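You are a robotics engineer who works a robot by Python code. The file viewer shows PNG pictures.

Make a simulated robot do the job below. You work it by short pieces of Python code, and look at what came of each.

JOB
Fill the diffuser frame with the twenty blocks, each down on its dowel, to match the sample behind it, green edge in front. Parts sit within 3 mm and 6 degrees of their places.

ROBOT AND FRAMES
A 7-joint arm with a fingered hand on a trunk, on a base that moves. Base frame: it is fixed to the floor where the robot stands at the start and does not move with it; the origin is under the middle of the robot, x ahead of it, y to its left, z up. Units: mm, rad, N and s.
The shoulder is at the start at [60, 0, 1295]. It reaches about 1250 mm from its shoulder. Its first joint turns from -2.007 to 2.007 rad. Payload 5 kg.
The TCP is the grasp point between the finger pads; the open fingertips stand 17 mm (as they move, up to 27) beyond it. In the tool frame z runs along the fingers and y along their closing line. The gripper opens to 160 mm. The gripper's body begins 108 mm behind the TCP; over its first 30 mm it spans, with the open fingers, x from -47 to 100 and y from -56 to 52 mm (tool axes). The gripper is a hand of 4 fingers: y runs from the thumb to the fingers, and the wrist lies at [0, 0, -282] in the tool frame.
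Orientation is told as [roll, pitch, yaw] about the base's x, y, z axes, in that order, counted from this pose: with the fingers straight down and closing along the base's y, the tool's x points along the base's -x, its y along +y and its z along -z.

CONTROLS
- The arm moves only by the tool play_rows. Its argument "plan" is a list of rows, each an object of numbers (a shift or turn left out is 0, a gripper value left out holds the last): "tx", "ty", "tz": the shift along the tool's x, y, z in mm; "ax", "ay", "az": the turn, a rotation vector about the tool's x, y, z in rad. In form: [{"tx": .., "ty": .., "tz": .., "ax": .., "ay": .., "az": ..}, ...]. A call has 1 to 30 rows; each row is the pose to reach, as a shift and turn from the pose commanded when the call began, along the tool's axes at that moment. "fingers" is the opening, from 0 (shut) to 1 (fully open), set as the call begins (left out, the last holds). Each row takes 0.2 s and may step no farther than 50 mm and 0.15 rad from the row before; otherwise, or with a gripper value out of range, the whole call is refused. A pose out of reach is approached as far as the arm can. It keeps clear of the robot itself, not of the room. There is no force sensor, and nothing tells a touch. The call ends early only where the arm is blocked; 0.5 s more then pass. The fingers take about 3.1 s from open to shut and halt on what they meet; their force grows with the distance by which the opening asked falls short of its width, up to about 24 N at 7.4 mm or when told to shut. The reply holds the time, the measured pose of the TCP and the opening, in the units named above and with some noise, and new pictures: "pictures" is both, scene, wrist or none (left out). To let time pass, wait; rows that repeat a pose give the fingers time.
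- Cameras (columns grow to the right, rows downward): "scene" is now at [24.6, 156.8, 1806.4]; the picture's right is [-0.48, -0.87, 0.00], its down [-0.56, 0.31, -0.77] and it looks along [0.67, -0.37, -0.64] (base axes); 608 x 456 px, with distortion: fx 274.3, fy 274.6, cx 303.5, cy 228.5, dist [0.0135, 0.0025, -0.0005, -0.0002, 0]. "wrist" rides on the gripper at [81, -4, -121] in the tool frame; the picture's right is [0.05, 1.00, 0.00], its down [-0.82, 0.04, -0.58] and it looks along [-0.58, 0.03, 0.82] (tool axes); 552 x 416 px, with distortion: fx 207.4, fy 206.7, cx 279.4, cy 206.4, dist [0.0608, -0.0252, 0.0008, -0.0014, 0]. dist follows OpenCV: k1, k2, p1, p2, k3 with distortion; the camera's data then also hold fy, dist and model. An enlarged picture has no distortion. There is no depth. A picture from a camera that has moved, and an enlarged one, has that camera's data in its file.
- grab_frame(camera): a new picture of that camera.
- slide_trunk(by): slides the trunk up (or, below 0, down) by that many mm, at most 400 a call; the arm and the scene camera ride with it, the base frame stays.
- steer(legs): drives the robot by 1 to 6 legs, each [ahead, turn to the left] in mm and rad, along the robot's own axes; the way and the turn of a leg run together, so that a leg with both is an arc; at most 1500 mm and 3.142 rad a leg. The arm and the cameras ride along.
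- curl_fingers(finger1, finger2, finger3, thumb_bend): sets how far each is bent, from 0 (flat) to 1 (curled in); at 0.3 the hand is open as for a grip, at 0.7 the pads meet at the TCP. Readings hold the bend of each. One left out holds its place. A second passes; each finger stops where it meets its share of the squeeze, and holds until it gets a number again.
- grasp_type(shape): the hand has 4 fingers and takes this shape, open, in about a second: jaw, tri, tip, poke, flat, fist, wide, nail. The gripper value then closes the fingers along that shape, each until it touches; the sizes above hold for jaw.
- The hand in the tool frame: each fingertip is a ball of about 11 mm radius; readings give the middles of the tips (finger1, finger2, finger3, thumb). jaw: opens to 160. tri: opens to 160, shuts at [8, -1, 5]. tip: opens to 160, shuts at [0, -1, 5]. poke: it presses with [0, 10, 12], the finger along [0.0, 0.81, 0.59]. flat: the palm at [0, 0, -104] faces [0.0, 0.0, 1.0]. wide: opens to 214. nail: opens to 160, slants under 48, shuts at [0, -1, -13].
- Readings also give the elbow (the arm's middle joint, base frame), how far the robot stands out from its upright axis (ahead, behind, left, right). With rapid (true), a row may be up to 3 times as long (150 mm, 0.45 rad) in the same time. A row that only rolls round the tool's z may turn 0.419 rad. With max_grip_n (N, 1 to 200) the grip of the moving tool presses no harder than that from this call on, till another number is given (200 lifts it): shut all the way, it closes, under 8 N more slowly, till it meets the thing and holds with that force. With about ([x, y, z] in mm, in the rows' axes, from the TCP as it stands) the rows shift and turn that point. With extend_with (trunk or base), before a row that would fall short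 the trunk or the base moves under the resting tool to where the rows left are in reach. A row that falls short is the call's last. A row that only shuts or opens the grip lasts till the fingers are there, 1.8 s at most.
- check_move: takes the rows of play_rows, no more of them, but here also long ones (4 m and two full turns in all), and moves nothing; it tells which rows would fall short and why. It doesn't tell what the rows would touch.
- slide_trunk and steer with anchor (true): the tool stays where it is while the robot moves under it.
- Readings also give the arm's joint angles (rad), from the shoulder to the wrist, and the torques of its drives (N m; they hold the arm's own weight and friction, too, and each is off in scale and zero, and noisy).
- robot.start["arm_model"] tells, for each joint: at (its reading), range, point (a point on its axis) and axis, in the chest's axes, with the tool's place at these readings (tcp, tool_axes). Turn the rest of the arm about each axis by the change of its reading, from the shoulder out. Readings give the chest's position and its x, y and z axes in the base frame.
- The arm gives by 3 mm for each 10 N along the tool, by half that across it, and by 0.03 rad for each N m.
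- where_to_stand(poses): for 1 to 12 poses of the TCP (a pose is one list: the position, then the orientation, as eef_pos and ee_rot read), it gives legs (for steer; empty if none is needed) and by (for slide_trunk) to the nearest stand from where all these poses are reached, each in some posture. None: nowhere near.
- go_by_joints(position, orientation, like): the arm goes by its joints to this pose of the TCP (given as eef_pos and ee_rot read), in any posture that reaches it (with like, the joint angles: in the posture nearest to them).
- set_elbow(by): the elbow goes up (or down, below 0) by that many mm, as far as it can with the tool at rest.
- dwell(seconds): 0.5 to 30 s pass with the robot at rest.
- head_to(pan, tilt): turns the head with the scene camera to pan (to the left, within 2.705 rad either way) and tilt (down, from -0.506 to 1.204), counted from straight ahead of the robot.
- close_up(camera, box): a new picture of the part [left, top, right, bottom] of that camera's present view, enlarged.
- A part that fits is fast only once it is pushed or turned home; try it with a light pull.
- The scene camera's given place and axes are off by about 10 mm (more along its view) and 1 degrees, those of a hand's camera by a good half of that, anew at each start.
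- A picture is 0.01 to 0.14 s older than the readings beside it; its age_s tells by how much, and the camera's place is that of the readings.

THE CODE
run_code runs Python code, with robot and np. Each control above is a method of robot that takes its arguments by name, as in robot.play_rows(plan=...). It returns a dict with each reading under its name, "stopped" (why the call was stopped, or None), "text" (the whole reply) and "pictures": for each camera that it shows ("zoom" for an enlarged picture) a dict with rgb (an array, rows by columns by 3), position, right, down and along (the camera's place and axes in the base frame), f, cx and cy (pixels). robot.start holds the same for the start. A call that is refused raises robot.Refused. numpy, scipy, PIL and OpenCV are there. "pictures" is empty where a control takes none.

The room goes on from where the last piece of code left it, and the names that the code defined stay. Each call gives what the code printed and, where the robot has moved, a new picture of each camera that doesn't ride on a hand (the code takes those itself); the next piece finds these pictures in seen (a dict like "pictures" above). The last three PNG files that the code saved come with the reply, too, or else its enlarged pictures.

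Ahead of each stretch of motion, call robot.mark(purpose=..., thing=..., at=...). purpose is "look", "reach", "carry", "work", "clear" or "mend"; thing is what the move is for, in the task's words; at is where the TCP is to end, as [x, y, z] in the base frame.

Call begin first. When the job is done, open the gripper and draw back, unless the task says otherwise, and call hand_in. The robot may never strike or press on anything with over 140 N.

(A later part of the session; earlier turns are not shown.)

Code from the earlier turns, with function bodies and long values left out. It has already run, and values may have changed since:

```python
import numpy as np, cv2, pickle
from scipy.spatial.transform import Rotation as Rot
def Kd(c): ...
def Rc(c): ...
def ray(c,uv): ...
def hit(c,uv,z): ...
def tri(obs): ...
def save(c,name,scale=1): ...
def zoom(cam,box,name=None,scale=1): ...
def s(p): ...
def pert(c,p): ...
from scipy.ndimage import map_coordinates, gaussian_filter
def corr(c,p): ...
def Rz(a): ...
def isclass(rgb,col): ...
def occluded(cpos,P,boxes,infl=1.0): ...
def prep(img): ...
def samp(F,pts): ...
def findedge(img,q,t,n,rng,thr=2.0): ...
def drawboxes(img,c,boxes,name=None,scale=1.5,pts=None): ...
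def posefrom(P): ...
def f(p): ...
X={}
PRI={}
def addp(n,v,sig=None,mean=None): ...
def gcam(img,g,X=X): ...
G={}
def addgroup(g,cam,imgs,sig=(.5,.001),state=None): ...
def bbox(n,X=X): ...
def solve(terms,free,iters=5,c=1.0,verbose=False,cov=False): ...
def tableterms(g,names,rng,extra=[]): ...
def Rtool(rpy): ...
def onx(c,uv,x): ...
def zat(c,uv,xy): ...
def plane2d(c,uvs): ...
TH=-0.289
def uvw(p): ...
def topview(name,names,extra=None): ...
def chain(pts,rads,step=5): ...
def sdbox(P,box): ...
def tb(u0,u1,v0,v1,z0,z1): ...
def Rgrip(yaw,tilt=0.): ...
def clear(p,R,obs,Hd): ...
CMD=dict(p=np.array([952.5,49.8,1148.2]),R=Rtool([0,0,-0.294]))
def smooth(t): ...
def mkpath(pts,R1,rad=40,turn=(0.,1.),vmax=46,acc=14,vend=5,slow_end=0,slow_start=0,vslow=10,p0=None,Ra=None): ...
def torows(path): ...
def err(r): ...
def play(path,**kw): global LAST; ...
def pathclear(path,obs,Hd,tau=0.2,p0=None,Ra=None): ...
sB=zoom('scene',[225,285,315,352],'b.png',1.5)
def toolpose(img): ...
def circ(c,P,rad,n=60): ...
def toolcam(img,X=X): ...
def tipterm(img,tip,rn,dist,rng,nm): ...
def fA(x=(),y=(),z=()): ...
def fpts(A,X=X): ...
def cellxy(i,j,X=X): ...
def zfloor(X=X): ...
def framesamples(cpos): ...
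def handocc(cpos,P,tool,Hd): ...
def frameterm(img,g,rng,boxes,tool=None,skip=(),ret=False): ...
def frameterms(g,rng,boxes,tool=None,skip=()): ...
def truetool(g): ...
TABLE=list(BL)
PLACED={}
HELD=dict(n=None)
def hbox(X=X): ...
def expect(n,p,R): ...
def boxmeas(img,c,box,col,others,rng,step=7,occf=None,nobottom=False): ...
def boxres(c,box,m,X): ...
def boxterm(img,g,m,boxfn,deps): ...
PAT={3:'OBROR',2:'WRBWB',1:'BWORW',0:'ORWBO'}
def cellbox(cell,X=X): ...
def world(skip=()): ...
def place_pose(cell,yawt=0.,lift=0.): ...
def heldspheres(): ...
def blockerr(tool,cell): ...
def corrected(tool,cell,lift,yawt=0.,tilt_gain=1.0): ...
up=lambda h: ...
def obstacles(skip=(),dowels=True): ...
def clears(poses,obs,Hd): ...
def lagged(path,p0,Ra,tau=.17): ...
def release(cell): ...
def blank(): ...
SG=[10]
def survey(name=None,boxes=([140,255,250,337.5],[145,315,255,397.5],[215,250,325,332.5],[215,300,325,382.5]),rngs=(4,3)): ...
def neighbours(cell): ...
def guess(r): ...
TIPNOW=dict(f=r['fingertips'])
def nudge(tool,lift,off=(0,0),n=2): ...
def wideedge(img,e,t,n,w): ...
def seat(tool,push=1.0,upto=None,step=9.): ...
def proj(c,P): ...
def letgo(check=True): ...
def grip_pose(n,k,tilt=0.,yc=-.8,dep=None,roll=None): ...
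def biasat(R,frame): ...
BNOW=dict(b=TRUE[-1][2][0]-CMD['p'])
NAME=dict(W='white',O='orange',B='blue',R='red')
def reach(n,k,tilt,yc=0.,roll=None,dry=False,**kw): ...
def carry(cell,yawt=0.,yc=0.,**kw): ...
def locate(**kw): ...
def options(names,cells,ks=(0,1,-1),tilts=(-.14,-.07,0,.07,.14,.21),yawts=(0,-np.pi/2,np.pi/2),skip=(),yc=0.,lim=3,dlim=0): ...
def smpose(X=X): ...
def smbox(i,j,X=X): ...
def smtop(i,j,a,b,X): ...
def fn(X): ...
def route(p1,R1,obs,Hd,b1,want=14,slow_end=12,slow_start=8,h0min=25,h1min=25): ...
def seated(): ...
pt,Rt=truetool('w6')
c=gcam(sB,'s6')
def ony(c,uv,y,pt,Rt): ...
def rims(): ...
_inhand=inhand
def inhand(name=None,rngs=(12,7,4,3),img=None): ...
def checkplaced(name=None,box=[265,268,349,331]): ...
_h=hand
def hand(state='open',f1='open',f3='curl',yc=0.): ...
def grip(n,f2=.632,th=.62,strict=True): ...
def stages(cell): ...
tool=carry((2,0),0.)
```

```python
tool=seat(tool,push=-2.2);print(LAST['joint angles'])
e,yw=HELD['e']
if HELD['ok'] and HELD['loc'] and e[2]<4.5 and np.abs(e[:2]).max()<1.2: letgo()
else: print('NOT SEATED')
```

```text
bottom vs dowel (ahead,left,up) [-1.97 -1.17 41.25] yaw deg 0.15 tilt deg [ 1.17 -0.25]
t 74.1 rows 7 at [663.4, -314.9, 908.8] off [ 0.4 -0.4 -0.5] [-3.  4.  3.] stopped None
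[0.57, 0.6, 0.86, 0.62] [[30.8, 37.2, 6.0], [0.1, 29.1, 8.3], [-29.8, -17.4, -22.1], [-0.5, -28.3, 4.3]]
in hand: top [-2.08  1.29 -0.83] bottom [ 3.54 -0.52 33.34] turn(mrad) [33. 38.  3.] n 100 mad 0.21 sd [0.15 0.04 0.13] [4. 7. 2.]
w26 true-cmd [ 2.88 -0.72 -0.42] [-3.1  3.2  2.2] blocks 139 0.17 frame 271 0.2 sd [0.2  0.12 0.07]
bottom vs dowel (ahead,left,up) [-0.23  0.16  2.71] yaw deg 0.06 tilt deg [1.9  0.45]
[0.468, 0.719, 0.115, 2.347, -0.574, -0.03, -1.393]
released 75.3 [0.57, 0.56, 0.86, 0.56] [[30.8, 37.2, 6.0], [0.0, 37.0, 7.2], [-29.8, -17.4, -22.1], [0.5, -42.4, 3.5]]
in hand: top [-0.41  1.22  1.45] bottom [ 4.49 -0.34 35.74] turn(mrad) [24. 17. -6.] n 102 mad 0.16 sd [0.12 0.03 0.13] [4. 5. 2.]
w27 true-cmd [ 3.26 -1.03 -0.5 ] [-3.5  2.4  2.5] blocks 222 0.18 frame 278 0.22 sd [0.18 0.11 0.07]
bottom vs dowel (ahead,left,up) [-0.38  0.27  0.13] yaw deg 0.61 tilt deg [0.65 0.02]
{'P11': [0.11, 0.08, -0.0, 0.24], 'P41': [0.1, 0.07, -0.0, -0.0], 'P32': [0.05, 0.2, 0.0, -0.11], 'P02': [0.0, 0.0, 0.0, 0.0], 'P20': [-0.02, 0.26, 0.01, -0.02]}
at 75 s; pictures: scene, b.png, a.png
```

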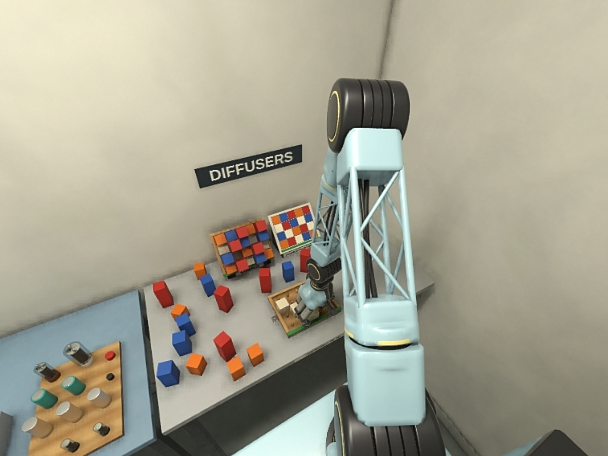

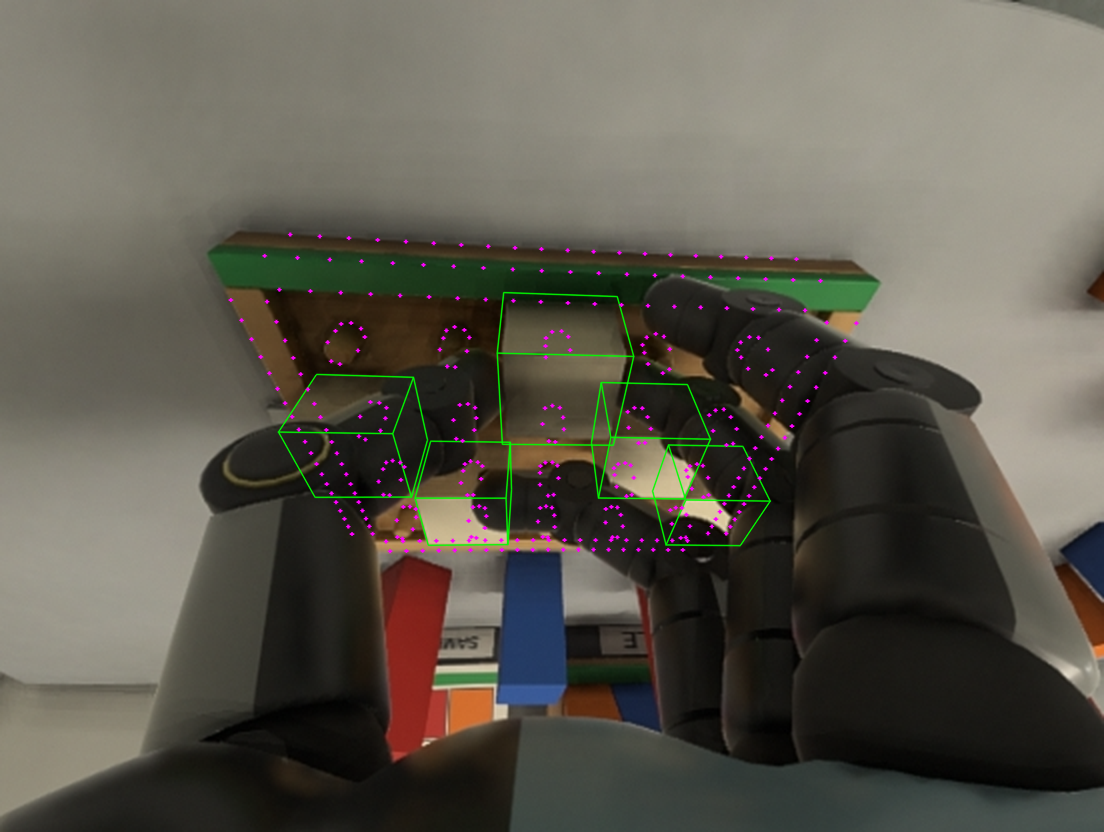

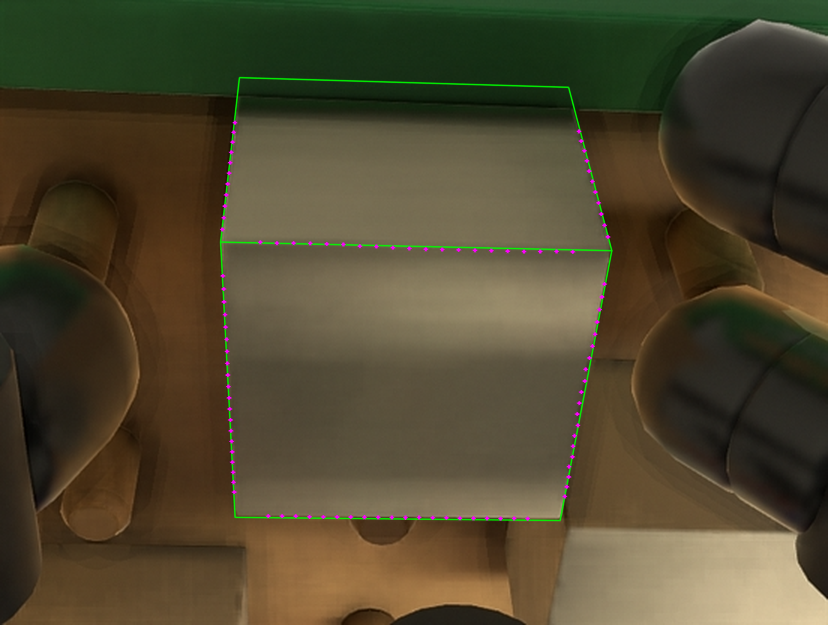

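```python
X['P02'][:]=[-.05,.2,.014,-.1]
def keepP():
    for k in X:
        if k[0]=='P' and len(k)==3: PRI[k]=(X[k]*[.7,.7,.9,0],np.array([.2,.2,.01,.3]))
keepP()
OC=[(0,3),(3,3),(2,1),(0,0),(4,0)]
options(['O2','O3','O5'],OC,ks=(0,1,-1,-2),tilts=(-.14,-.07,0,.07,.14),lim=5,dlim=1,yawts=(0,-np.pi/2,np.pi/2))
options(['O4'],OC,ks=(0,),tilts=(-.07,0,.07,.14),skip=('O5',),lim=3,dlim=1)
for yc in(0,-10,-18):
    for tl in(.07,.14,.21,.28):
        for roll in(.02,-.06):
            p,R,yaw=grip_pose('O1',0,tl,yc=yc-.6,roll=roll);q=clears([(p+[0,0,h],R) for h in(0,10,25,45,70,100)],obstacles(('O1',)),hand(yc=yc));print(yc,tl,roll,{n:round(q[n],1) for n in sorted(q,key=q.get)[:4]})
blank()
```

```text
O2 k -1 yaw -133 tilt 0.07 6.2 B2 | 03@0:13 33@0:13 33@-90:3 33@90:6 21@0:5 21@-90:7 21@90:6 00@0:16 00@-90:15 00@90:16 40@0:18 40@-90:5 40@90:7
O2 k -1 yaw -133 tilt 0.14 7.8 B2 | 03@0:11 33@0:12 33@-90:3 33@90:6 21@0:5 21@-90:7 21@90:6 00@0:16 00@-90:15 00@90:16 40@0:17 40@-90:6 40@90:7
O2 k -2 yaw -223 tilt 0.14 5.5 B2 | 03@0:11 33@0:12 33@-90:3 33@90:6 21@0:5 21@-90:7 21@90:6 00@0:16 00@-90:15 00@90:16 40@0:17 40@-90:6 40@90:7
O3 k 1 yaw   50 tilt -0.07 6.4 B4 | 03@0:10 33@0:16 33@-90:4 33@90:6 21@0:5 21@-90:7 21@90:6 00@0:16 00@-90:16 00@90:16 40@0:17 40@-90:5 40@90:7
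O3 k 1 yaw   50 tilt 0.00 9.8 B4 | 03@0:12 33@0:14 33@-90:4 33@90:6 21@0:5 21@-90:7 21@90:6 00@0:16 00@-90:16 00@90:16 40@0:17 40@-90:5 40@90:7
O3 k 1 yaw   50 tilt 0.07 13.3 B4 | 03@0:13 33@0:13 33@-90:3 33@90:6 21@0:5 21@-90:7 21@90:6 00@0:16 00@-90:15 00@90:16 40@0:18 40@-90:5 40@90:7
O3 k 1 yaw   50 tilt 0.14 16.6 B4 | 03@0:11 33@0:12 33@-90:3 33@90:6 21@0:5 21@-90:7 21@90:6 00@0:16 00@-90:15 00@90:16 40@0:17 40@-90:6 40@90:7
O3 k -1 yaw -130 tilt -0.14 5.1 R3 | 03@0:8 33@0:17 33@-90:5 33@90:6 21@0:5 21@-90:7 21@90:6 00@0:16 00@-90:16 00@90:16 40@0:17 40@-90:6 40@90:7
O3 k -1 yaw -130 tilt -0.07 7.2 B3 | 03@0:10 33@0:16 33@-90:4 33@90:6 21@0:5 21@-90:7 21@90:6 00@0:16 00@-90:16 00@90:16 40@0:17 40@-90:5 40@90:7
O3 k -1 yaw -130 tilt 0.00 6.3 B3 | 03@0:12 33@0:14 33@-90:4 33@90:6 21@0:5 21@-90:7 21@90:6 00@0:16 00@-90:16 00@90:16 40@0:17 40@-90:5 40@90:7
O3 k -1 yaw -130 tilt 0.07 5.3 B3 | 03@0:13 33@0:13 33@-90:3 33@90:6 21@0:5 21@-90:7 21@90:6 00@0:16 00@-90:15 00@90:16 40@0:18 40@-90:5 40@90:7
O5 k 1 yaw   94 tilt -0.14 10.6 O4 | 03@0:8 33@0:17 33@-90:5 33@90:6 21@0:5 21@-90:7 21@90:6 00@0:16 00@-90:16 00@90:16 40@0:17 40@-90:6 40@90:7
O5 k 1 yaw   94 tilt -0.07 13.4 O4 | 03@0:10 33@0:16 33@-90:4 33@90:6 21@0:5 21@-90:7 21@90:6 00@0:16 00@-90:16 00@90:16 40@0:17 40@-90:5 40@90:7
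O5 k 1 yaw   94 tilt 0.00 16.3 O4 | 03@0:12 33@0:14 33@-90:4 33@90:6 21@0:5 21@-90:7 21@90:6 00@0:16 00@-90:16 00@90:16 40@0:17 40@-90:5 40@90:7
O5 k 1 yaw   94 tilt 0.07 19.1 O4 | 03@0:13 33@0:13 33@-90:3 33@90:6 21@0:5 21@-90:7 21@90:6 00@0:16 00@-90:15 00@90:16 40@0:18 40@-90:5 40@90:7
O5 k 1 yaw   94 tilt 0.14 21.9 O4 | 03@0:11 33@0:12 33@-90:3 33@90:6 21@0:5 21@-90:7 21@90:6 00@0:16 00@-90:15 00@90:16 40@0:17 40@-90:6 40@90:7
O5 k -1 yaw  -86 tilt -0.14 10.7 R3 | 03@0:8 33@0:17 33@-90:5 33@90:6 21@0:5 21@-90:7 21@90:6 00@0:16 00@-90:16 00@90:16 40@0:17 40@-90:6 40@90:7
O5 k -1 yaw  -86 tilt -0.07 8.9 R3 | 03@0:10 33@0:16 33@-90:4 33@90:6 21@0:5 21@-90:7 21@90:6 00@0:16 00@-90:16 00@90:16 40@0:17 40@-90:5 40@90:7
O5 k -1 yaw  -86 tilt 0.00 6.8 R3 | 03@0:12 33@0:14 33@-90:4 33@90:6 21@0:5 21@-90:7 21@90:6 00@0:16 00@-90:16 00@90:16 40@0:17 40@-90:5 40@90:7
O4 k 0 yaw    3 tilt 0.00 3.4 R3 | 03@0:12 33@0:14 33@-90:4 33@90:6 21@0:5 21@-90:7 21@90:6 00@0:16 00@-90:16 00@90:16 40@0:17 40@-90:5 40@90:7
O4 k 0 yaw    3 tilt 0.07 6.0 R3 | 03@0:13 33@0:13 33@-90:3 33@90:6 21@0:5 21@-90:7 21@90:6 00@0:16 00@-90:15 00@90:16 40@0:18 40@-90:5 40@90:7
O4 k 0 yaw    3 tilt 0.14 8.7 R3 | 03@0:11 33@0:12 33@-90:3 33@90:6 21@0:5 21@-90:7 21@90:6 00@0:16 00@-90:15 00@90:16 40@0:17 40@-90:6 40@90:7
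0 0.07 0.02 {'smplate': -8.0, 'wall': 2.8, 'sm03': 5.8, 'sm02': 5.8}
0 0.07 -0.06 {'smplate': -2.9, 'wall': 0.8, 'sm03': 10.9, 'sm02': 10.9}
0 0.14 0.02 {'smplate': -7.3, 'sm03': 6.5, 'sm02': 6.5, 'sm01': 8.1}
0 0.14 -0.06 {'smplate': -2.2, 'sm03': 11.6, 'sm02': 11.6, 'wall': 11.8}
0 0.21 0.02 {'smplate': -6.7, 'sm03': 7.1, 'sm02': 7.1, 'sm01': 7.7}
0 0.21 -0.06 {'smplate': -1.5, 'sm03': 12.3, 'sm02': 12.3, 'sm01': 13.7}
0 0.28 0.02 {'smplate': -6.0, 'sm03': 7.8, 'sm02': 7.8, 'sm01': 7.8}
0 0.28 -0.06 {'smplate': -0.8, 'sm03': 13.0, 'sm02': 13.0, 'sm01': 13.5}
-10 0.07 0.02 {'smplate': -2.5, 'wall': 1.3, 'sm03': 11.2, 'sm02': 11.2}
-10 0.07 -0.06 {'wall': -0.8, 'smplate': 2.5, 'sm03': 16.3, 'sm02': 16.3}
-10 0.14 0.02 {'smplate': -1.9, 'wall': 11.8, 'sm03': 11.9, 'sm02': 11.9}
-10 0.14 -0.06 {'smplate': 3.2, 'wall': 10.1, 'sm03': 17.0, 'sm02': 17.0}
-10 0.21 0.02 {'smplate': -1.2, 'sm03': 12.6, 'sm02': 12.6, 'sm01': 13.1}
-10 0.21 -0.06 {'smplate': 3.9, 'wall': 14.3, 'sm03': 17.7, 'sm02': 17.7}
-10 0.28 0.02 {'smplate': -0.6, 'sm03': 13.2, 'sm02': 13.2, 'sm01': 13.3}
-10 0.28 -0.06 {'smplate': 4.6, 'wall': 18.0, 'sm03': 18.4, 'sm02': 18.4}
-18 0.07 0.02 {'wall': 0.0, 'smplate': 1.8, 'sm03': 15.6, 'sm02': 15.6}
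-18 0.07 -0.06 {'wall': -2.1, 'smplate': 6.9, 'sm03': 20.6, 'sm02': 20.6}
-18 0.14 0.02 {'smplate': 2.5, 'wall': 10.6, 'sm03': 16.3, 'sm02': 16.3}
-18 0.14 -0.06 {'smplate': 7.6, 'wall': 8.8, 'sm03': 21.4, 'sm02': 21.4}
-18 0.21 0.02 {'smplate': 3.1, 'wall': 14.5, 'sm03': 16.9, 'sm02': 16.9}
-18 0.21 -0.06 {'smplate': 8.3, 'wall': 12.9, 'sm03': 22.1, 'sm02': 22.1}
-18 0.28 0.02 {'smplate': 3.8, 'sm03': 17.6, 'sm02': 17.6, 'sm01': 17.7}
-18 0.28 -0.06 {'smplate': 9.0, 'wall': 16.6, 'sm03': 22.8, 'sm02': 22.8}
at 75 s; pictures: a.png
```

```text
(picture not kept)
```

```python
def hand(state='open',f1='open',f3='curl',yc=0.):
    if state=='open': yf,zf,yt,zt_=38.3+max(yc,0),6.6,41.1-min(yc,0),4.2
    else: f=TIPNOW['f'];yf,zf,yt,zt_=f[1][1],f[1][2],-f[3][1],f[3][2]
    d=yf-43;e=36.7-43;t=yt-44
    f2=chain([(0,36,-100),(0,66+.45*d,-56),(0,58+.8*d,-17),(0,43+d,zf)],[16,16,13.5,10.7])
    th=chain([(0,-40,-100),(0,-69.5-.6*min(t,0),-57),(0,-53-.75*t,-24),(0,-44-t,zt_)],[18,17.5,16,12])
    idl=[chain([(x,y,z) for y,z in ([(36,-100),(37,-46),(7,-22),(-17.4,-22)] if st=='curl' else [(36,-100),(66+.45*e,-56),(58+.8*e,-17),(43+e,6.4)])],[15,15,13,10.7]) for x,st in((30,f1),(-30,f3))]
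    palm=np.array([(x,y,z,22) for x in(-28,0,28) for y in(-34,0,32) for z in(-128,-150)])
    cam=np.array([(x,y,z,12) for x in(70,90) for y in(-12,4) for z in(-120,-135)]+[(-50,y,z,14) for y in(-8,8) for z in(-150,-175)]+[(-52,y,-142,10) for y in(-6,6)])
    wr=chain([(0,0,-170),(0,0,-230),(0,0,-282)],[45,50,60],15)
    return np.concatenate([f2,th]+idl+[palm,cam,wr])
def seat(tool,push=0.3,upto=None,step=10.):
    cell=HELD['cell'];e,_=blockerr(tool,cell);pc,Rc_=corrected(tool,cell,0,HELD['yawt']);RF=Rz(X['F'][2])
    st=[x for x in stages(cell) if x[0]<e[2]+1];keys=[];rv=Rot.from_matrix(Rc_@CMD['R'].T).as_rotvec()
    for k,(L,off,m) in enumerate(st):
        if k==0:
            big=np.abs(off-e[:2]).max()>1.2 or np.linalg.norm(rv)>.015
            if big and e[2]>L+5: keys.append(((e[2]+L+3)/2,off))
            keys.append((min(L+3,e[2]-.5),off))
        else: keys.append((L+6,off))
        keys.append((L-3.5,off))
    keys+=[(3.,np.zeros(2)),(-push,np.zeros(2))]
    if upto is not None: keys=[k for k in keys if k[0]>upto+1]+[(upto,[k for k in keys if k[0]<=upto+1][0][1])]
    path=[];h0,o0=e[2],e[:2]
    for h,o in keys:
        n=max(1,int(np.ceil((h0-h)/step-.01)))
        for t in np.arange(1,n+1)/n: path.append((pc+RF@np.r_[o0+(o-o0)*t,h0+(h-h0)*t],Rc_))
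        h0,o0=h,o
    robot.mark(purpose='carry',thing=NAME[HELD['n'][0]]+' block down on its dowel',at=pc.tolist())
    r=play(path);TIPNOW['f']=r['fingertips'];print(r['bend'],r['fingertips'],r['joint angles'])
    inhand('a.png');tool=locate(name='b.png');HELD['e']=blockerr(tool,cell);return tool
def seated(): 
    e,yw=HELD['e'];return HELD['ok'] and HELD['loc'] and abs(e[2])<2.5 and np.abs(e[:2]).max()<1.6
def pick(n,k,tilt,**kw):
    reach(n,k,tilt,**kw);assert HELD['ok'],'look first'
    d=HELD['d']
    if d[2]>1.6 or d[2]<-2.2 or abs(d[0])>4 or abs(d[1])>3.5: play([(CMD['p']+CMD['R']@d,CMD['R'])]);X['hb'][:3]-=d
    grip(n)
survey()
pick('O5',-1,-.07)
tool=carry((0,0),-np.pi/2)
```

```text
s15 [-0.1  0.1 -0.1] {'R1': '87/0.1', 'O1': '35/0.1', 'B1': '58/0.1', 'R2': '191/0.1', 'O2': '51/0.1', 'B2': '63/0.2', 'B3': '94/0.1', 'B4': '82/0.1', 'O3': '80/0.1', 'R3': '180/0.1', 'O4': '91/0.1', 'R4': '75/0.1', 'B5': '63/0.1', 'O5': '70/0.1', 'R5': '32/0.2'}
route 25 25 0 0.55 rows 15 {'d30': 3.1, 'd10': 5.9, 'P20': 6.4, 'self': 8.3, 'R3': 8.9}
t 78.7 rows 15 at [692.7, -68.7, 918.2] off [ 1.8  2.3 -1.2] [-3.  3.  4.] stopped None
[0.57, 0.56, 0.86, 0.56] [[30.8, 37.2, 6.0], [0.0, 37.0, 7.2], [-29.8, -17.4, -22.1], [-0.7, -40.8, 3.2]] [-0.117, 0.675, 0.093, 2.426, 0.417, 0.017, -0.305]
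want top [ 0.4 -0.5 -1. ]
in hand: top [-1.33 -1.38 -1.51] bottom [-5.38 -2.38 57.91] turn(mrad) [-3.  2.  4.] n 126 mad 0.17 sd [0.11 0.03 0.12] [2. 2. 2.]
bias [ 3.3  1.3 -0.5]
gripped 79.9 [0.57, 0.61, 0.86, 0.62] [[30.8, 37.2, 6.0], [-0.2, 28.5, 7.3], [-29.8, -17.4, -22.1], [0.2, -29.4, 5.5]]
in hand: top [-1.22 -0.07 -0.51] bottom [-5.26 -1.1  58.9 ] turn(mrad) [-3.  2.  4.] n 125 mad 0.13 sd [0.12 0.03 0.13] [2. 2. 2.]
stages [(35.0, [-1.8, 0.0], 2.8), (16.0, [0.0, 0.0], 2.0)]
clear at seat {'open': (19.1, 'P11'), 'shut': (18.4, 'P11')}
route 25 15 0 0.55 rows 9 {'table': -0.9, 'R3': 7.1, 'P11': 8.8, 'O4': 20.7, 'd00': 25.5}
t 82.3 rows 10 at [682.8, -236.0, 972.0] off [-1.7 -2.5 -1.6] [-2. -3.  3.] stopped None
[0.57, 0.6, 0.86, 0.63] [[30.8, 37.2, 6.0], [-0.4, 29.2, 7.6], [-29.8, -17.4, -22.1], [0.2, -29.3, 4.3]] [0.216, 0.56, 0.035, 2.381, 0.339, 0.178, -0.531]
in hand: top [-1.22  0.99 -0.47] bottom [-5.13 -0.56 58.94] turn(mrad) [6. 4. 3.] n 126 mad 0.1 sd [0.11 0.03 0.12] [2. 2. 2.]
w28 true-cmd [ 0.8  -2.7  -1.52] [ 2.2 -1.7  4.1] blocks 173 0.16 frame 209 0.28 sd [0.3  0.24 0.17]
bottom vs dowel (ahead,left,up) [-2.55 -2.28 40.28] yaw deg 0.17 tilt deg [-1.28 -0.28]
at 82 s; pictures: scene, a.png, b.png
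```

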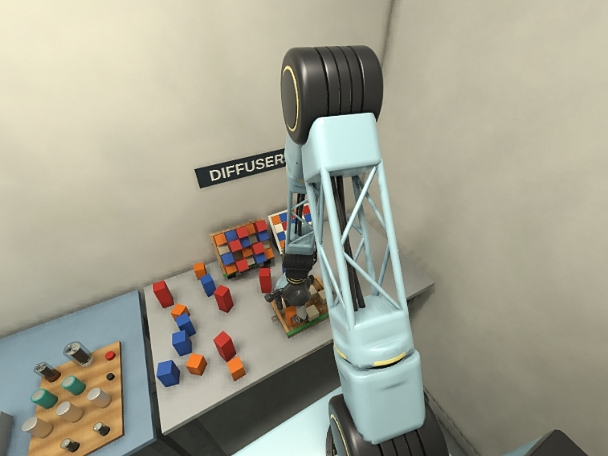

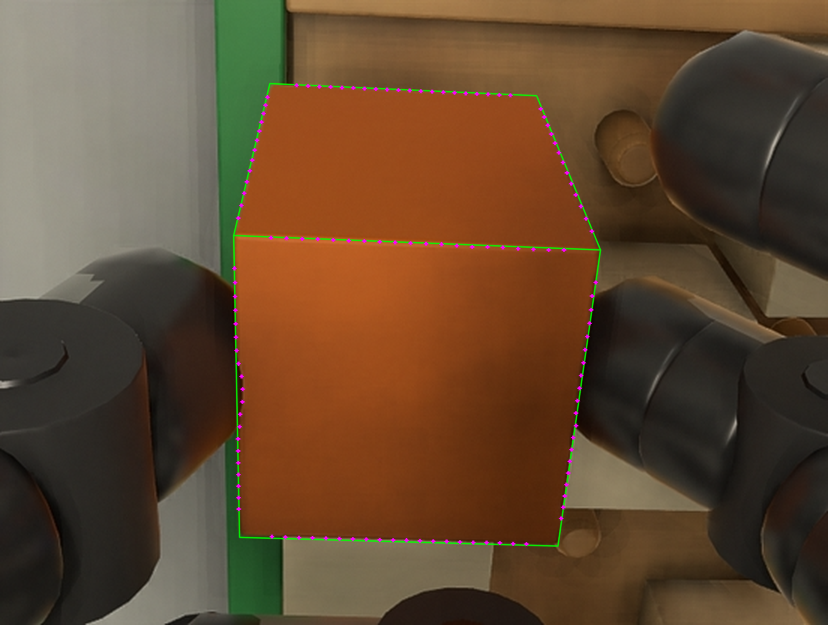

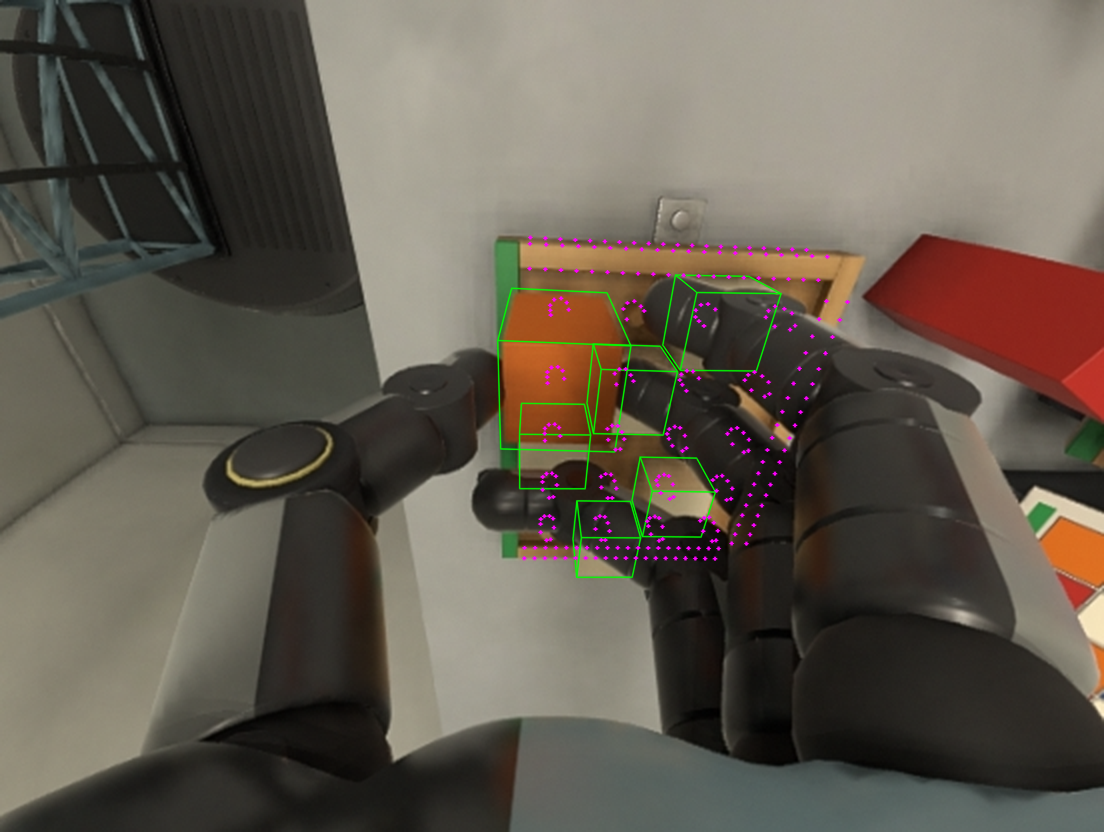

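```python
def slowbias(R): return np.array([2.2,-.6,.2])+R@np.array([0,.8,0])
def blend(tool,w=.5):
    b=tool[0]-CMD['p'];b2=w*b+(1-w)*slowbias(CMD['R']);print('bias measured',b.round(1),'used',b2.round(1))
    rv=Rot.from_matrix(tool[1]@CMD['R'].T).as_rotvec()
    return (CMD['p']+b2,Rot.from_rotvec(rv*w).as_matrix()@CMD['R'])
tool=seat(blend(tool),upto=20.5)
```

```text
bias measured [ 0.8 -2.7 -1.5] used [ 1.9 -1.8 -0.6]
bottom vs dowel (ahead,left,up) [-1.81 -1.16 41.16] yaw deg 0.06 tilt deg [-1.25 -0.2 ]
t 83.6 rows 5 at [688.7, -234.8, 950.5] off [ 0.8 -1.7 -2.4] [-3.  1.  3.] stopped None
[0.57, 0.6, 0.86, 0.63] [[30.8, 37.2, 6.0], [-0.4, 29.2, 7.6], [-29.8, -17.4, -22.1], [0.2, -29.3, 4.3]] [0.182, 0.611, 0.014, 2.351, 0.333, 0.176, -0.51]
in hand: top [-1.25  1.03 -0.44] bottom [-5.12 -0.49 58.98] turn(mrad) [6. 5. 1.] n 125 mad 0.14 sd [0.11 0.03 0.13] [2. 2. 2.]
w29 true-cmd [ 3.61 -1.38 -0.63] [-1.1  2.4  4.6] blocks 140 0.15 frame 225 0.19 sd [0.27 0.23 0.14]
bottom vs dowel (ahead,left,up) [ 1.47  0.7  20.48] yaw deg 0.28 tilt deg [0.11 0.14]
at 84 s; pictures: scene, a.png, b.png
```

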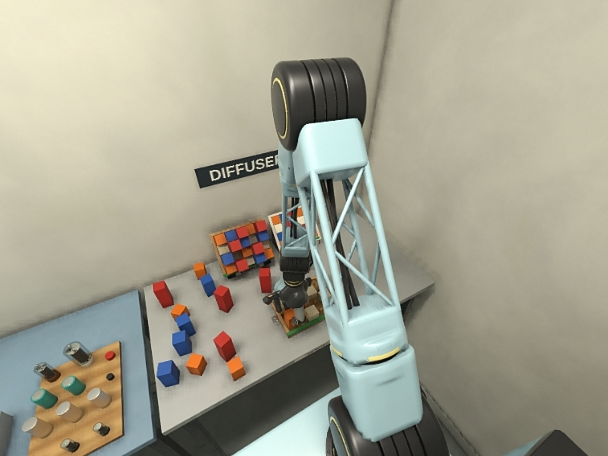

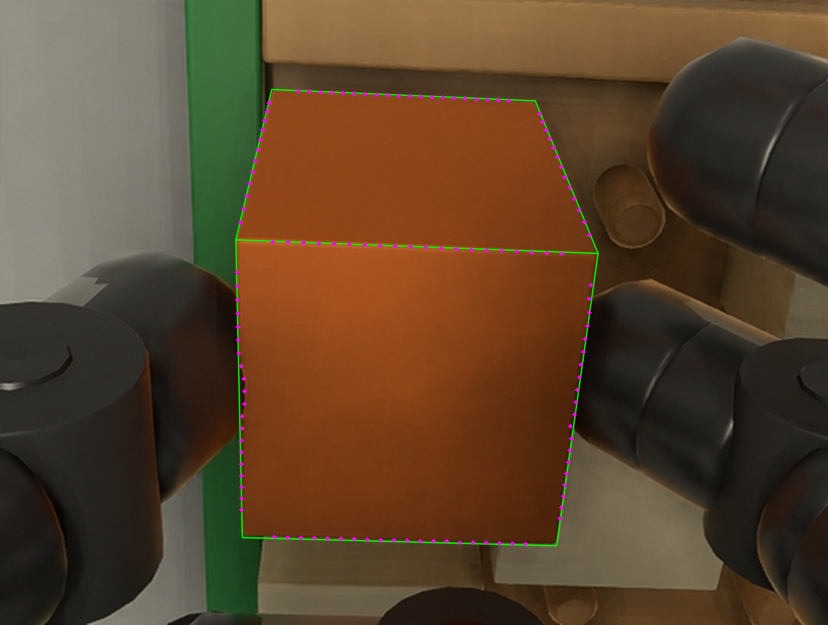

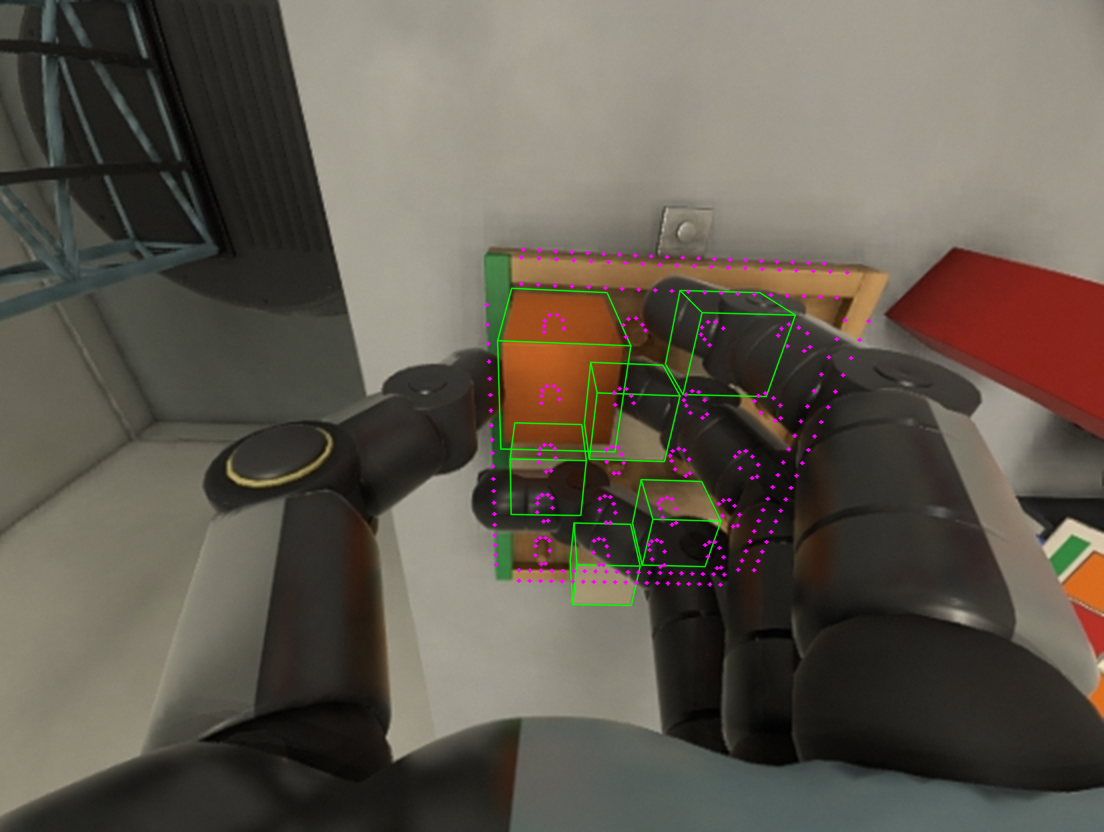

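```python
def slowbias(R):
    f=abs(np.sin(np.arctan2(-R[1,0],-R[0,0])-TH));return f*np.array([3.4,-1.2,.1])+(1-f)*np.array([2.6,0,.2])
def grip(n,f2=.632,th=.62,strict=True):
    r=robot.curl_fingers(finger2=f2,thumb_bend=th);print('gripped',r['t'],r['bend'],r['fingertips']);TIPNOW['f']=r['fingertips']
    guess(r);inhand('a.png',rngs=(20,12,7,4,3));f=r['fingertips']
    assert (HELD['ok'] or not strict) and 52<f[1][1]-f[3][1]<61.5,'check the grip'
    if n in TABLE: TABLE.remove(n)
    X['hb'][1]+=1.;X['hb'][3]+=.008
biasat=lambda R,frame:slowbias(R) if frame else np.array([1.2,.2,-.2])+R@np.array([0,1.3,0])
tool=seat(blend(tool,.8))
if seated(): letgo();keepP()
else: print('NOT SEATED')
```

```text
bias measured [ 3.6 -1.4 -0.6] used [ 3.6 -1.3 -0.5]
bottom vs dowel (ahead,left,up) [ 1.45  0.74 20.62] yaw deg 0.22 tilt deg [0.09 0.12]
t 84.7 rows 4 at [686.5, -233.9, 932.0] off [ 0.3 -0.4 -0. ] [ 4. -2. -0.] stopped None
[0.57, 0.6, 0.86, 0.63] [[30.8, 37.2, 6.0], [-0.4, 29.2, 7.6], [-29.8, -17.4, -22.1], [0.2, -29.3, 4.3]] [0.223, 0.66, 0.051, 2.349, 0.342, 0.126, -0.522]
in hand: top [-1.21  1.19 -0.41] bottom [-5.2  -0.42 58.99] turn(mrad) [7. 3. 2.] n 103 mad 0.21 sd [0.12 0.03 0.13] [2. 4. 3.]
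w30 true-cmd [ 3.15 -1.17 -0.36] [ 3.1 -2.  -0.5] blocks 131 0.14 frame 214 0.18 sd [0.25 0.22 0.14]
bottom vs dowel (ahead,left,up) [-0.23  0.25 -0.19] yaw deg -0.31 tilt deg [-0.06 -0.16]
released 85.6 [0.57, 0.56, 0.86, 0.55] [[30.8, 37.2, 6.0], [0.3, 39.3, 5.3], [-29.8, -17.4, -22.1], [0.6, -42.3, 3.9]]
in hand: top [-1.04  1.26 -0.45] bottom [-5.17 -0.35 58.94] turn(mrad) [7. 1. 1.] n 103 mad 0.23 sd [0.12 0.03 0.13] [2. 4. 3.]
w31 true-cmd [ 3.17 -1.26 -0.26] [ 3.9 -1.8 -0.4] blocks 226 0.17 frame 210 0.17 sd [0.21 0.2  0.12]
bottom vs dowel (ahead,left,up) [-0.14  0.23 -0.03] yaw deg -0.23 tilt deg [-0.04 -0.07]
{'P11': [0.08, 0.08, -0.0, -0.05], 'P41': [-0.02, 0.11, -0.0, -0.16], 'P32': [0.03, 0.14, 0.0, 0.0], 'P02': [-0.03, 0.14, 0.01, 0.0], 'P20': [-0.03, 0.2, 0.01, -0.04], 'P00': [-0.12, 0.28, -0.0, -0.12]}
at 86 s; pictures: scene, b.png, a.png
```

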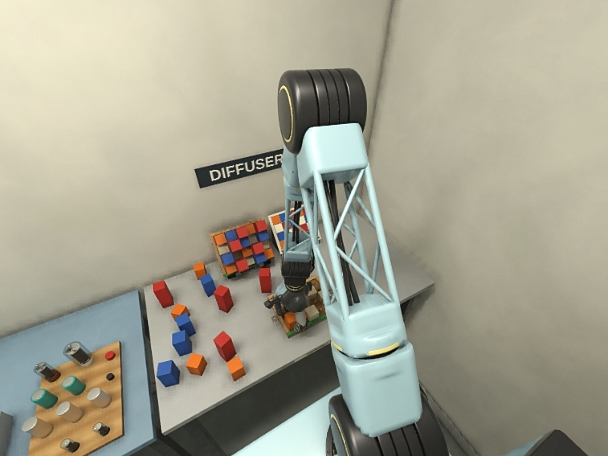

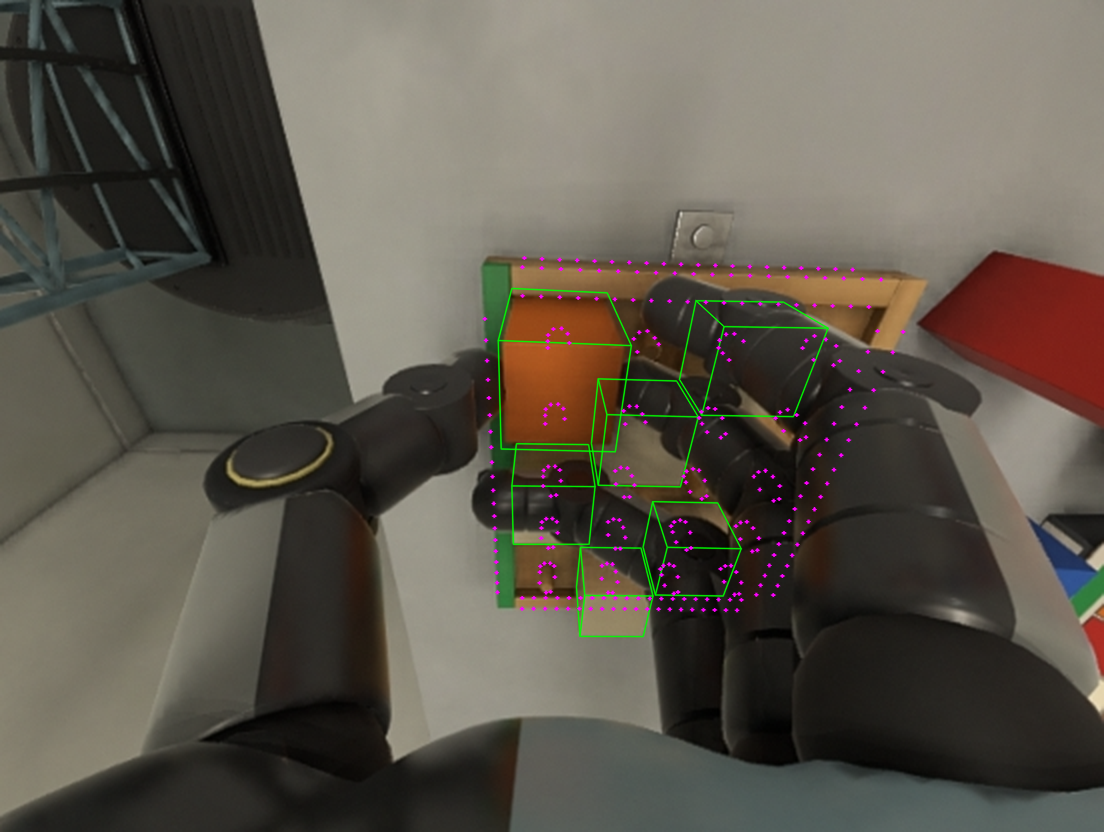

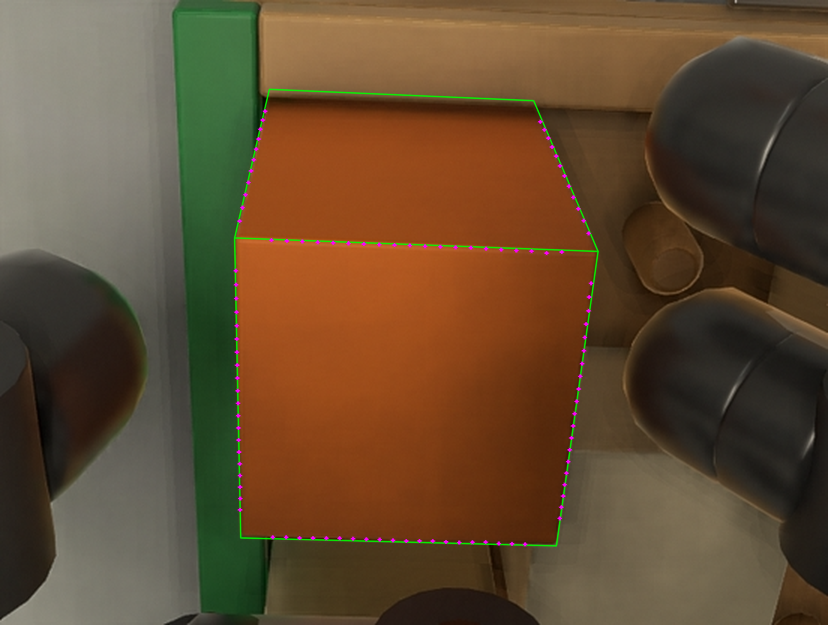

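```python
survey()
pick('O2',-1,.14)
tool=carry((2,1),-np.pi/2)
assert HELD['ok'] and HELD['loc']
tool=seat(blend(tool,.3),upto=38.)
```

```text
s16 [-0.1  0.1 -0.1] {'R1': '87/0.1', 'O1': '35/0.1', 'B1': '56/0.1', 'R2': '191/0.1', 'O2': '51/0.1', 'B2': '63/0.2', 'B3': '95/0.1', 'B4': '82/0.1', 'O3': '80/0.1', 'R3': '180/0.1', 'O4': '92/0.1', 'R4': '75/0.1', 'B5': '0', 'R5': '0'}
route 55 75 40 0.55 rows 17 {'P00': 6.6, 'B2': 7.7, 'self': 8.3, 'R3': 15.6, 'R2': 17.8}
t 89.4 rows 17 at [1012.3, 31.7, 917.0] off [-0.6 -0.6 -2.5] [-2. -0.  1.] stopped None
[0.57, 0.56, 0.86, 0.56] [[30.8, 37.2, 6.0], [0.3, 39.3, 5.3], [-29.8, -17.4, -22.1], [0.7, -40.7, 4.4]] [-0.6, 1.031, -0.267, 1.44, 0.213, 0.822, 1.038]
want top [-0.9 -0.5 -0.9]
in hand: top [ 0.55  0.92 -3.11] bottom [ 8.87 -0.41 55.85] turn(mrad) [3. 0. 0.] n 137 mad 0.13 sd [0.12 0.03 0.12] [2. 2. 2.]
bias [-0.3 -0.6 -2.2]
gripped 90.6 [0.57, 0.61, 0.86, 0.62] [[30.8, 37.2, 6.0], [-0.2, 27.7, 7.8], [-29.8, -17.4, -22.1], [0.2, -30.7, 3.5]]
in hand: top [ 0.17 -0.19 -2.29] bottom [ 8.48 -1.8  56.67] turn(mrad) [ 7. -0.  0.] n 135 mad 0.14 sd [0.13 0.03 0.12] [2. 2. 2.]
stages [(35.0, [0.1, 0.1], 1.0), (16.0, [0.0, 0.0], 2.0)]
clear at seat {'open': (5.1, 'P20'), 'shut': (6.1, 'P20')}
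route 105 35 80 0.55 rows 18 {'table': -0.4, 'B2': 5.6, 'P11': 7.6, 'P20': 7.6, 'P32': 8.2}
t 94.7 rows 19 at [702.1, -325.0, 971.0] off [-0.1  0.4 -0.8] [-2. -2. -4.] stopped None
[0.57, 0.6, 0.86, 0.62] [[30.8, 37.2, 6.0], [0.3, 28.8, 8.5], [-29.8, -17.4, -22.1], [0.3, -29.3, 4.1]] [0.068, 0.613, -0.162, 2.26, -0.176, 0.213, -0.03]
in hand: top [ 0.15  1.38 -2.53] bottom [ 8.41 -2.3  56.34] turn(mrad) [43. -1.  1.] n 137 mad 0.13 sd [0.11 0.03 0.12] [2. 2. 2.]
w32 true-cmd [ 3.19 -0.37 -0.26] [-0.1 -3.1 -5.5] blocks 607 0.14 frame 226 0.15 sd [0.15 0.15 0.09]
bottom vs dowel (ahead,left,up) [-1.18  0.88 41.91] yaw deg -0.55 tilt deg [ 1.37 -0.  ]
bias measured [ 3.2 -0.4 -0.3] used [ 3.3 -0.9 -0. ]
bottom vs dowel (ahead,left,up) [-1.    0.33 42.17] yaw deg -0.33 tilt deg [1.49 0.03]
t 95.5 rows 2 at [701.2, -325.1, 966.2] off [-0.6  0.4 -1.5] [-2.  3. -2.] stopped None
[0.57, 0.6, 0.86, 0.62] [[30.8, 37.2, 6.0], [0.3, 28.8, 8.5], [-29.8, -17.4, -22.1], [0.3, -29.3, 4.1]] [0.068, 0.62, -0.166, 2.274, -0.182, 0.171, -0.031]
in hand: top [-0.94  1.35 -2.46] bottom [10.67 -2.31 55.84] turn(mrad) [43. 56.  3.] n 116 mad 0.27 sd [0.21 0.04 0.17] [3. 4. 3.]
w33 true-cmd [ 2.72 -0.12 -1.46] [ 0.7  4.3 -2.2] blocks 561 0.13 frame 213 0.14 sd [0.15 0.14 0.08]
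bottom vs dowel (ahead,left,up) [-1.04  3.   36.73] yaw deg -0.06 tilt deg [ 0.32 -3.22]
at 95 s; pictures: scene, a.png, b.png
```

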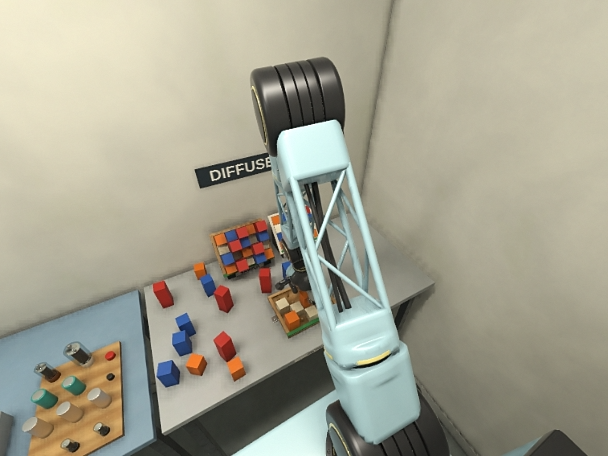

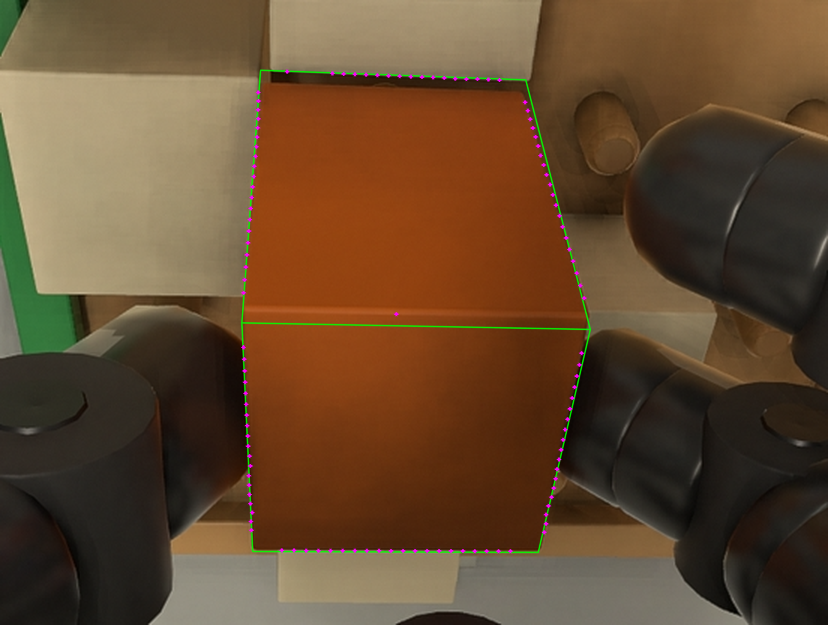

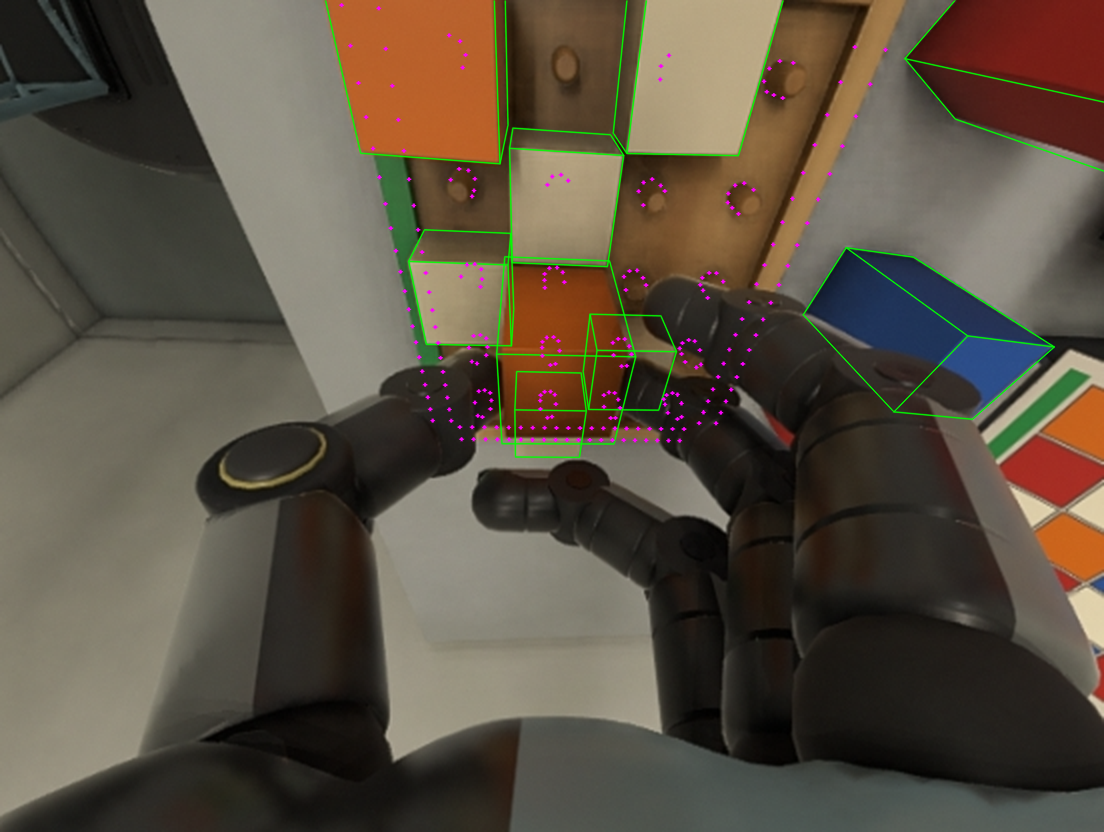

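```python
_bm=boxmeas
def boxmeas(img,c,box,col,others,rng,**kw):
    m=_bm(img,c,box,col,others,rng,**kw)
    if m is None: return None
    F=prep(img);a=samp(F,m[:,3:5]-3*m[:,5:7]).sum(1);b=samp(F,m[:,3:5]-9*m[:,5:7]).sum(1);d=samp(F,m[:,3:5]-6*m[:,5:7]).sum(1)
    k=(m[:,8]>0)|((a>.68*b)&(d>.75*b)&(a<1.5*b));return m[k] if k.any() else None
_inh2=inhand
def inhand(name=None,rngs=(12,7,4,3),img=None):
    h0=X['hb'].copy();import io,contextlib;res=[]
    for rr in([(5,3,3)] +[rngs]):
        X['hb'][:]=h0;buf=io.StringIO()
        with contextlib.redirect_stdout(buf): img=_inh2(None,rr,img)
        c=toolcam(img);m=boxmeas(img,c,hbox(),HELD['n'][0],[],3,step=8)
        sc=0 if m is None else int((np.abs(boxres(c,hbox(),m,X))<np.where(m[:,8]>0,2.5,.8)).sum());res.append((sc,X['hb'].copy(),buf.getvalue(),HELD['ok'],m))
    k=0 if res[0][0]>=res[1][0]-4 else 1;sc,X['hb'][:],txt,HELD['ok'],m=res[k];print(txt.strip(),'scores',res[0][0],res[1][0])
    if name: drawboxes(img,toolcam(img),[hbox()],name,pts=None if m is None else m[:,3:5])
    return img
def stages(cell):
    nb=neighbours(cell);gap=X['fp'][0]-X['S'][0]-.15;out=[]
    g=np.arange(-5,5.01,.125);DX,DY=np.meshgrid(g,g,indexing='ij')
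    def marg(d,c):
        k=X['P%d%d'%c];e=np.r_[k[:2],0]@Rz(X['F'][2]);m=[gap-20*abs(k[2])+s_*(e[a]-D_) for a,(s_,D_) in enumerate(zip(d,(DX,DY))) if s_];return np.max(m,axis=0)
    for L in sorted({round(h) for d,h,c in nb},reverse=True):
        now=np.min([marg(d,c) for d,h,c in nb if round(h)==L],axis=0)
        old=[marg(d,c) for d,h,c in nb if round(h)>L];pen=np.min(old,axis=0)<-.3 if old else np.zeros(DX.shape,bool)
        fail=gaussian_filter((now<0)*1.,.8/.125,mode='nearest');sc=-np.log(fail+.002)-.25*np.hypot(DX,DY)-100*pen-100*(np.maximum(abs(DX),abs(DY))>2);k=np.unravel_index(sc.argmax(),sc.shape)
        out.append((float(L),np.array([DX[k],DY[k]]),float(now[k])))
    return out+[(16.,np.zeros(2),2.)]
X['hb'][:]+=[1.09,0,0,0,-.057,0]
inhand('a.png');blockerr(tool,(2,1));print(stages((2,1)))
```

```text
in hand: top [ 0.18  1.38 -2.55] bottom [ 8.38 -2.35 56.32] turn(mrad) [43. -2.  1.] n 136 mad 0.14 sd [0.12 0.03 0.12] [2. 2. 2.] scores 130 130
bottom vs dowel (ahead,left,up) [-1.05  0.67 36.57] yaw deg -0.05 tilt deg [0.34 0.1 ]
[(35.0, array([ 0.5  , -0.125]), 0.6721531081510046), (16.0, array([0., 0.]), 2.0)]
at 95 s; pictures: a.png
```

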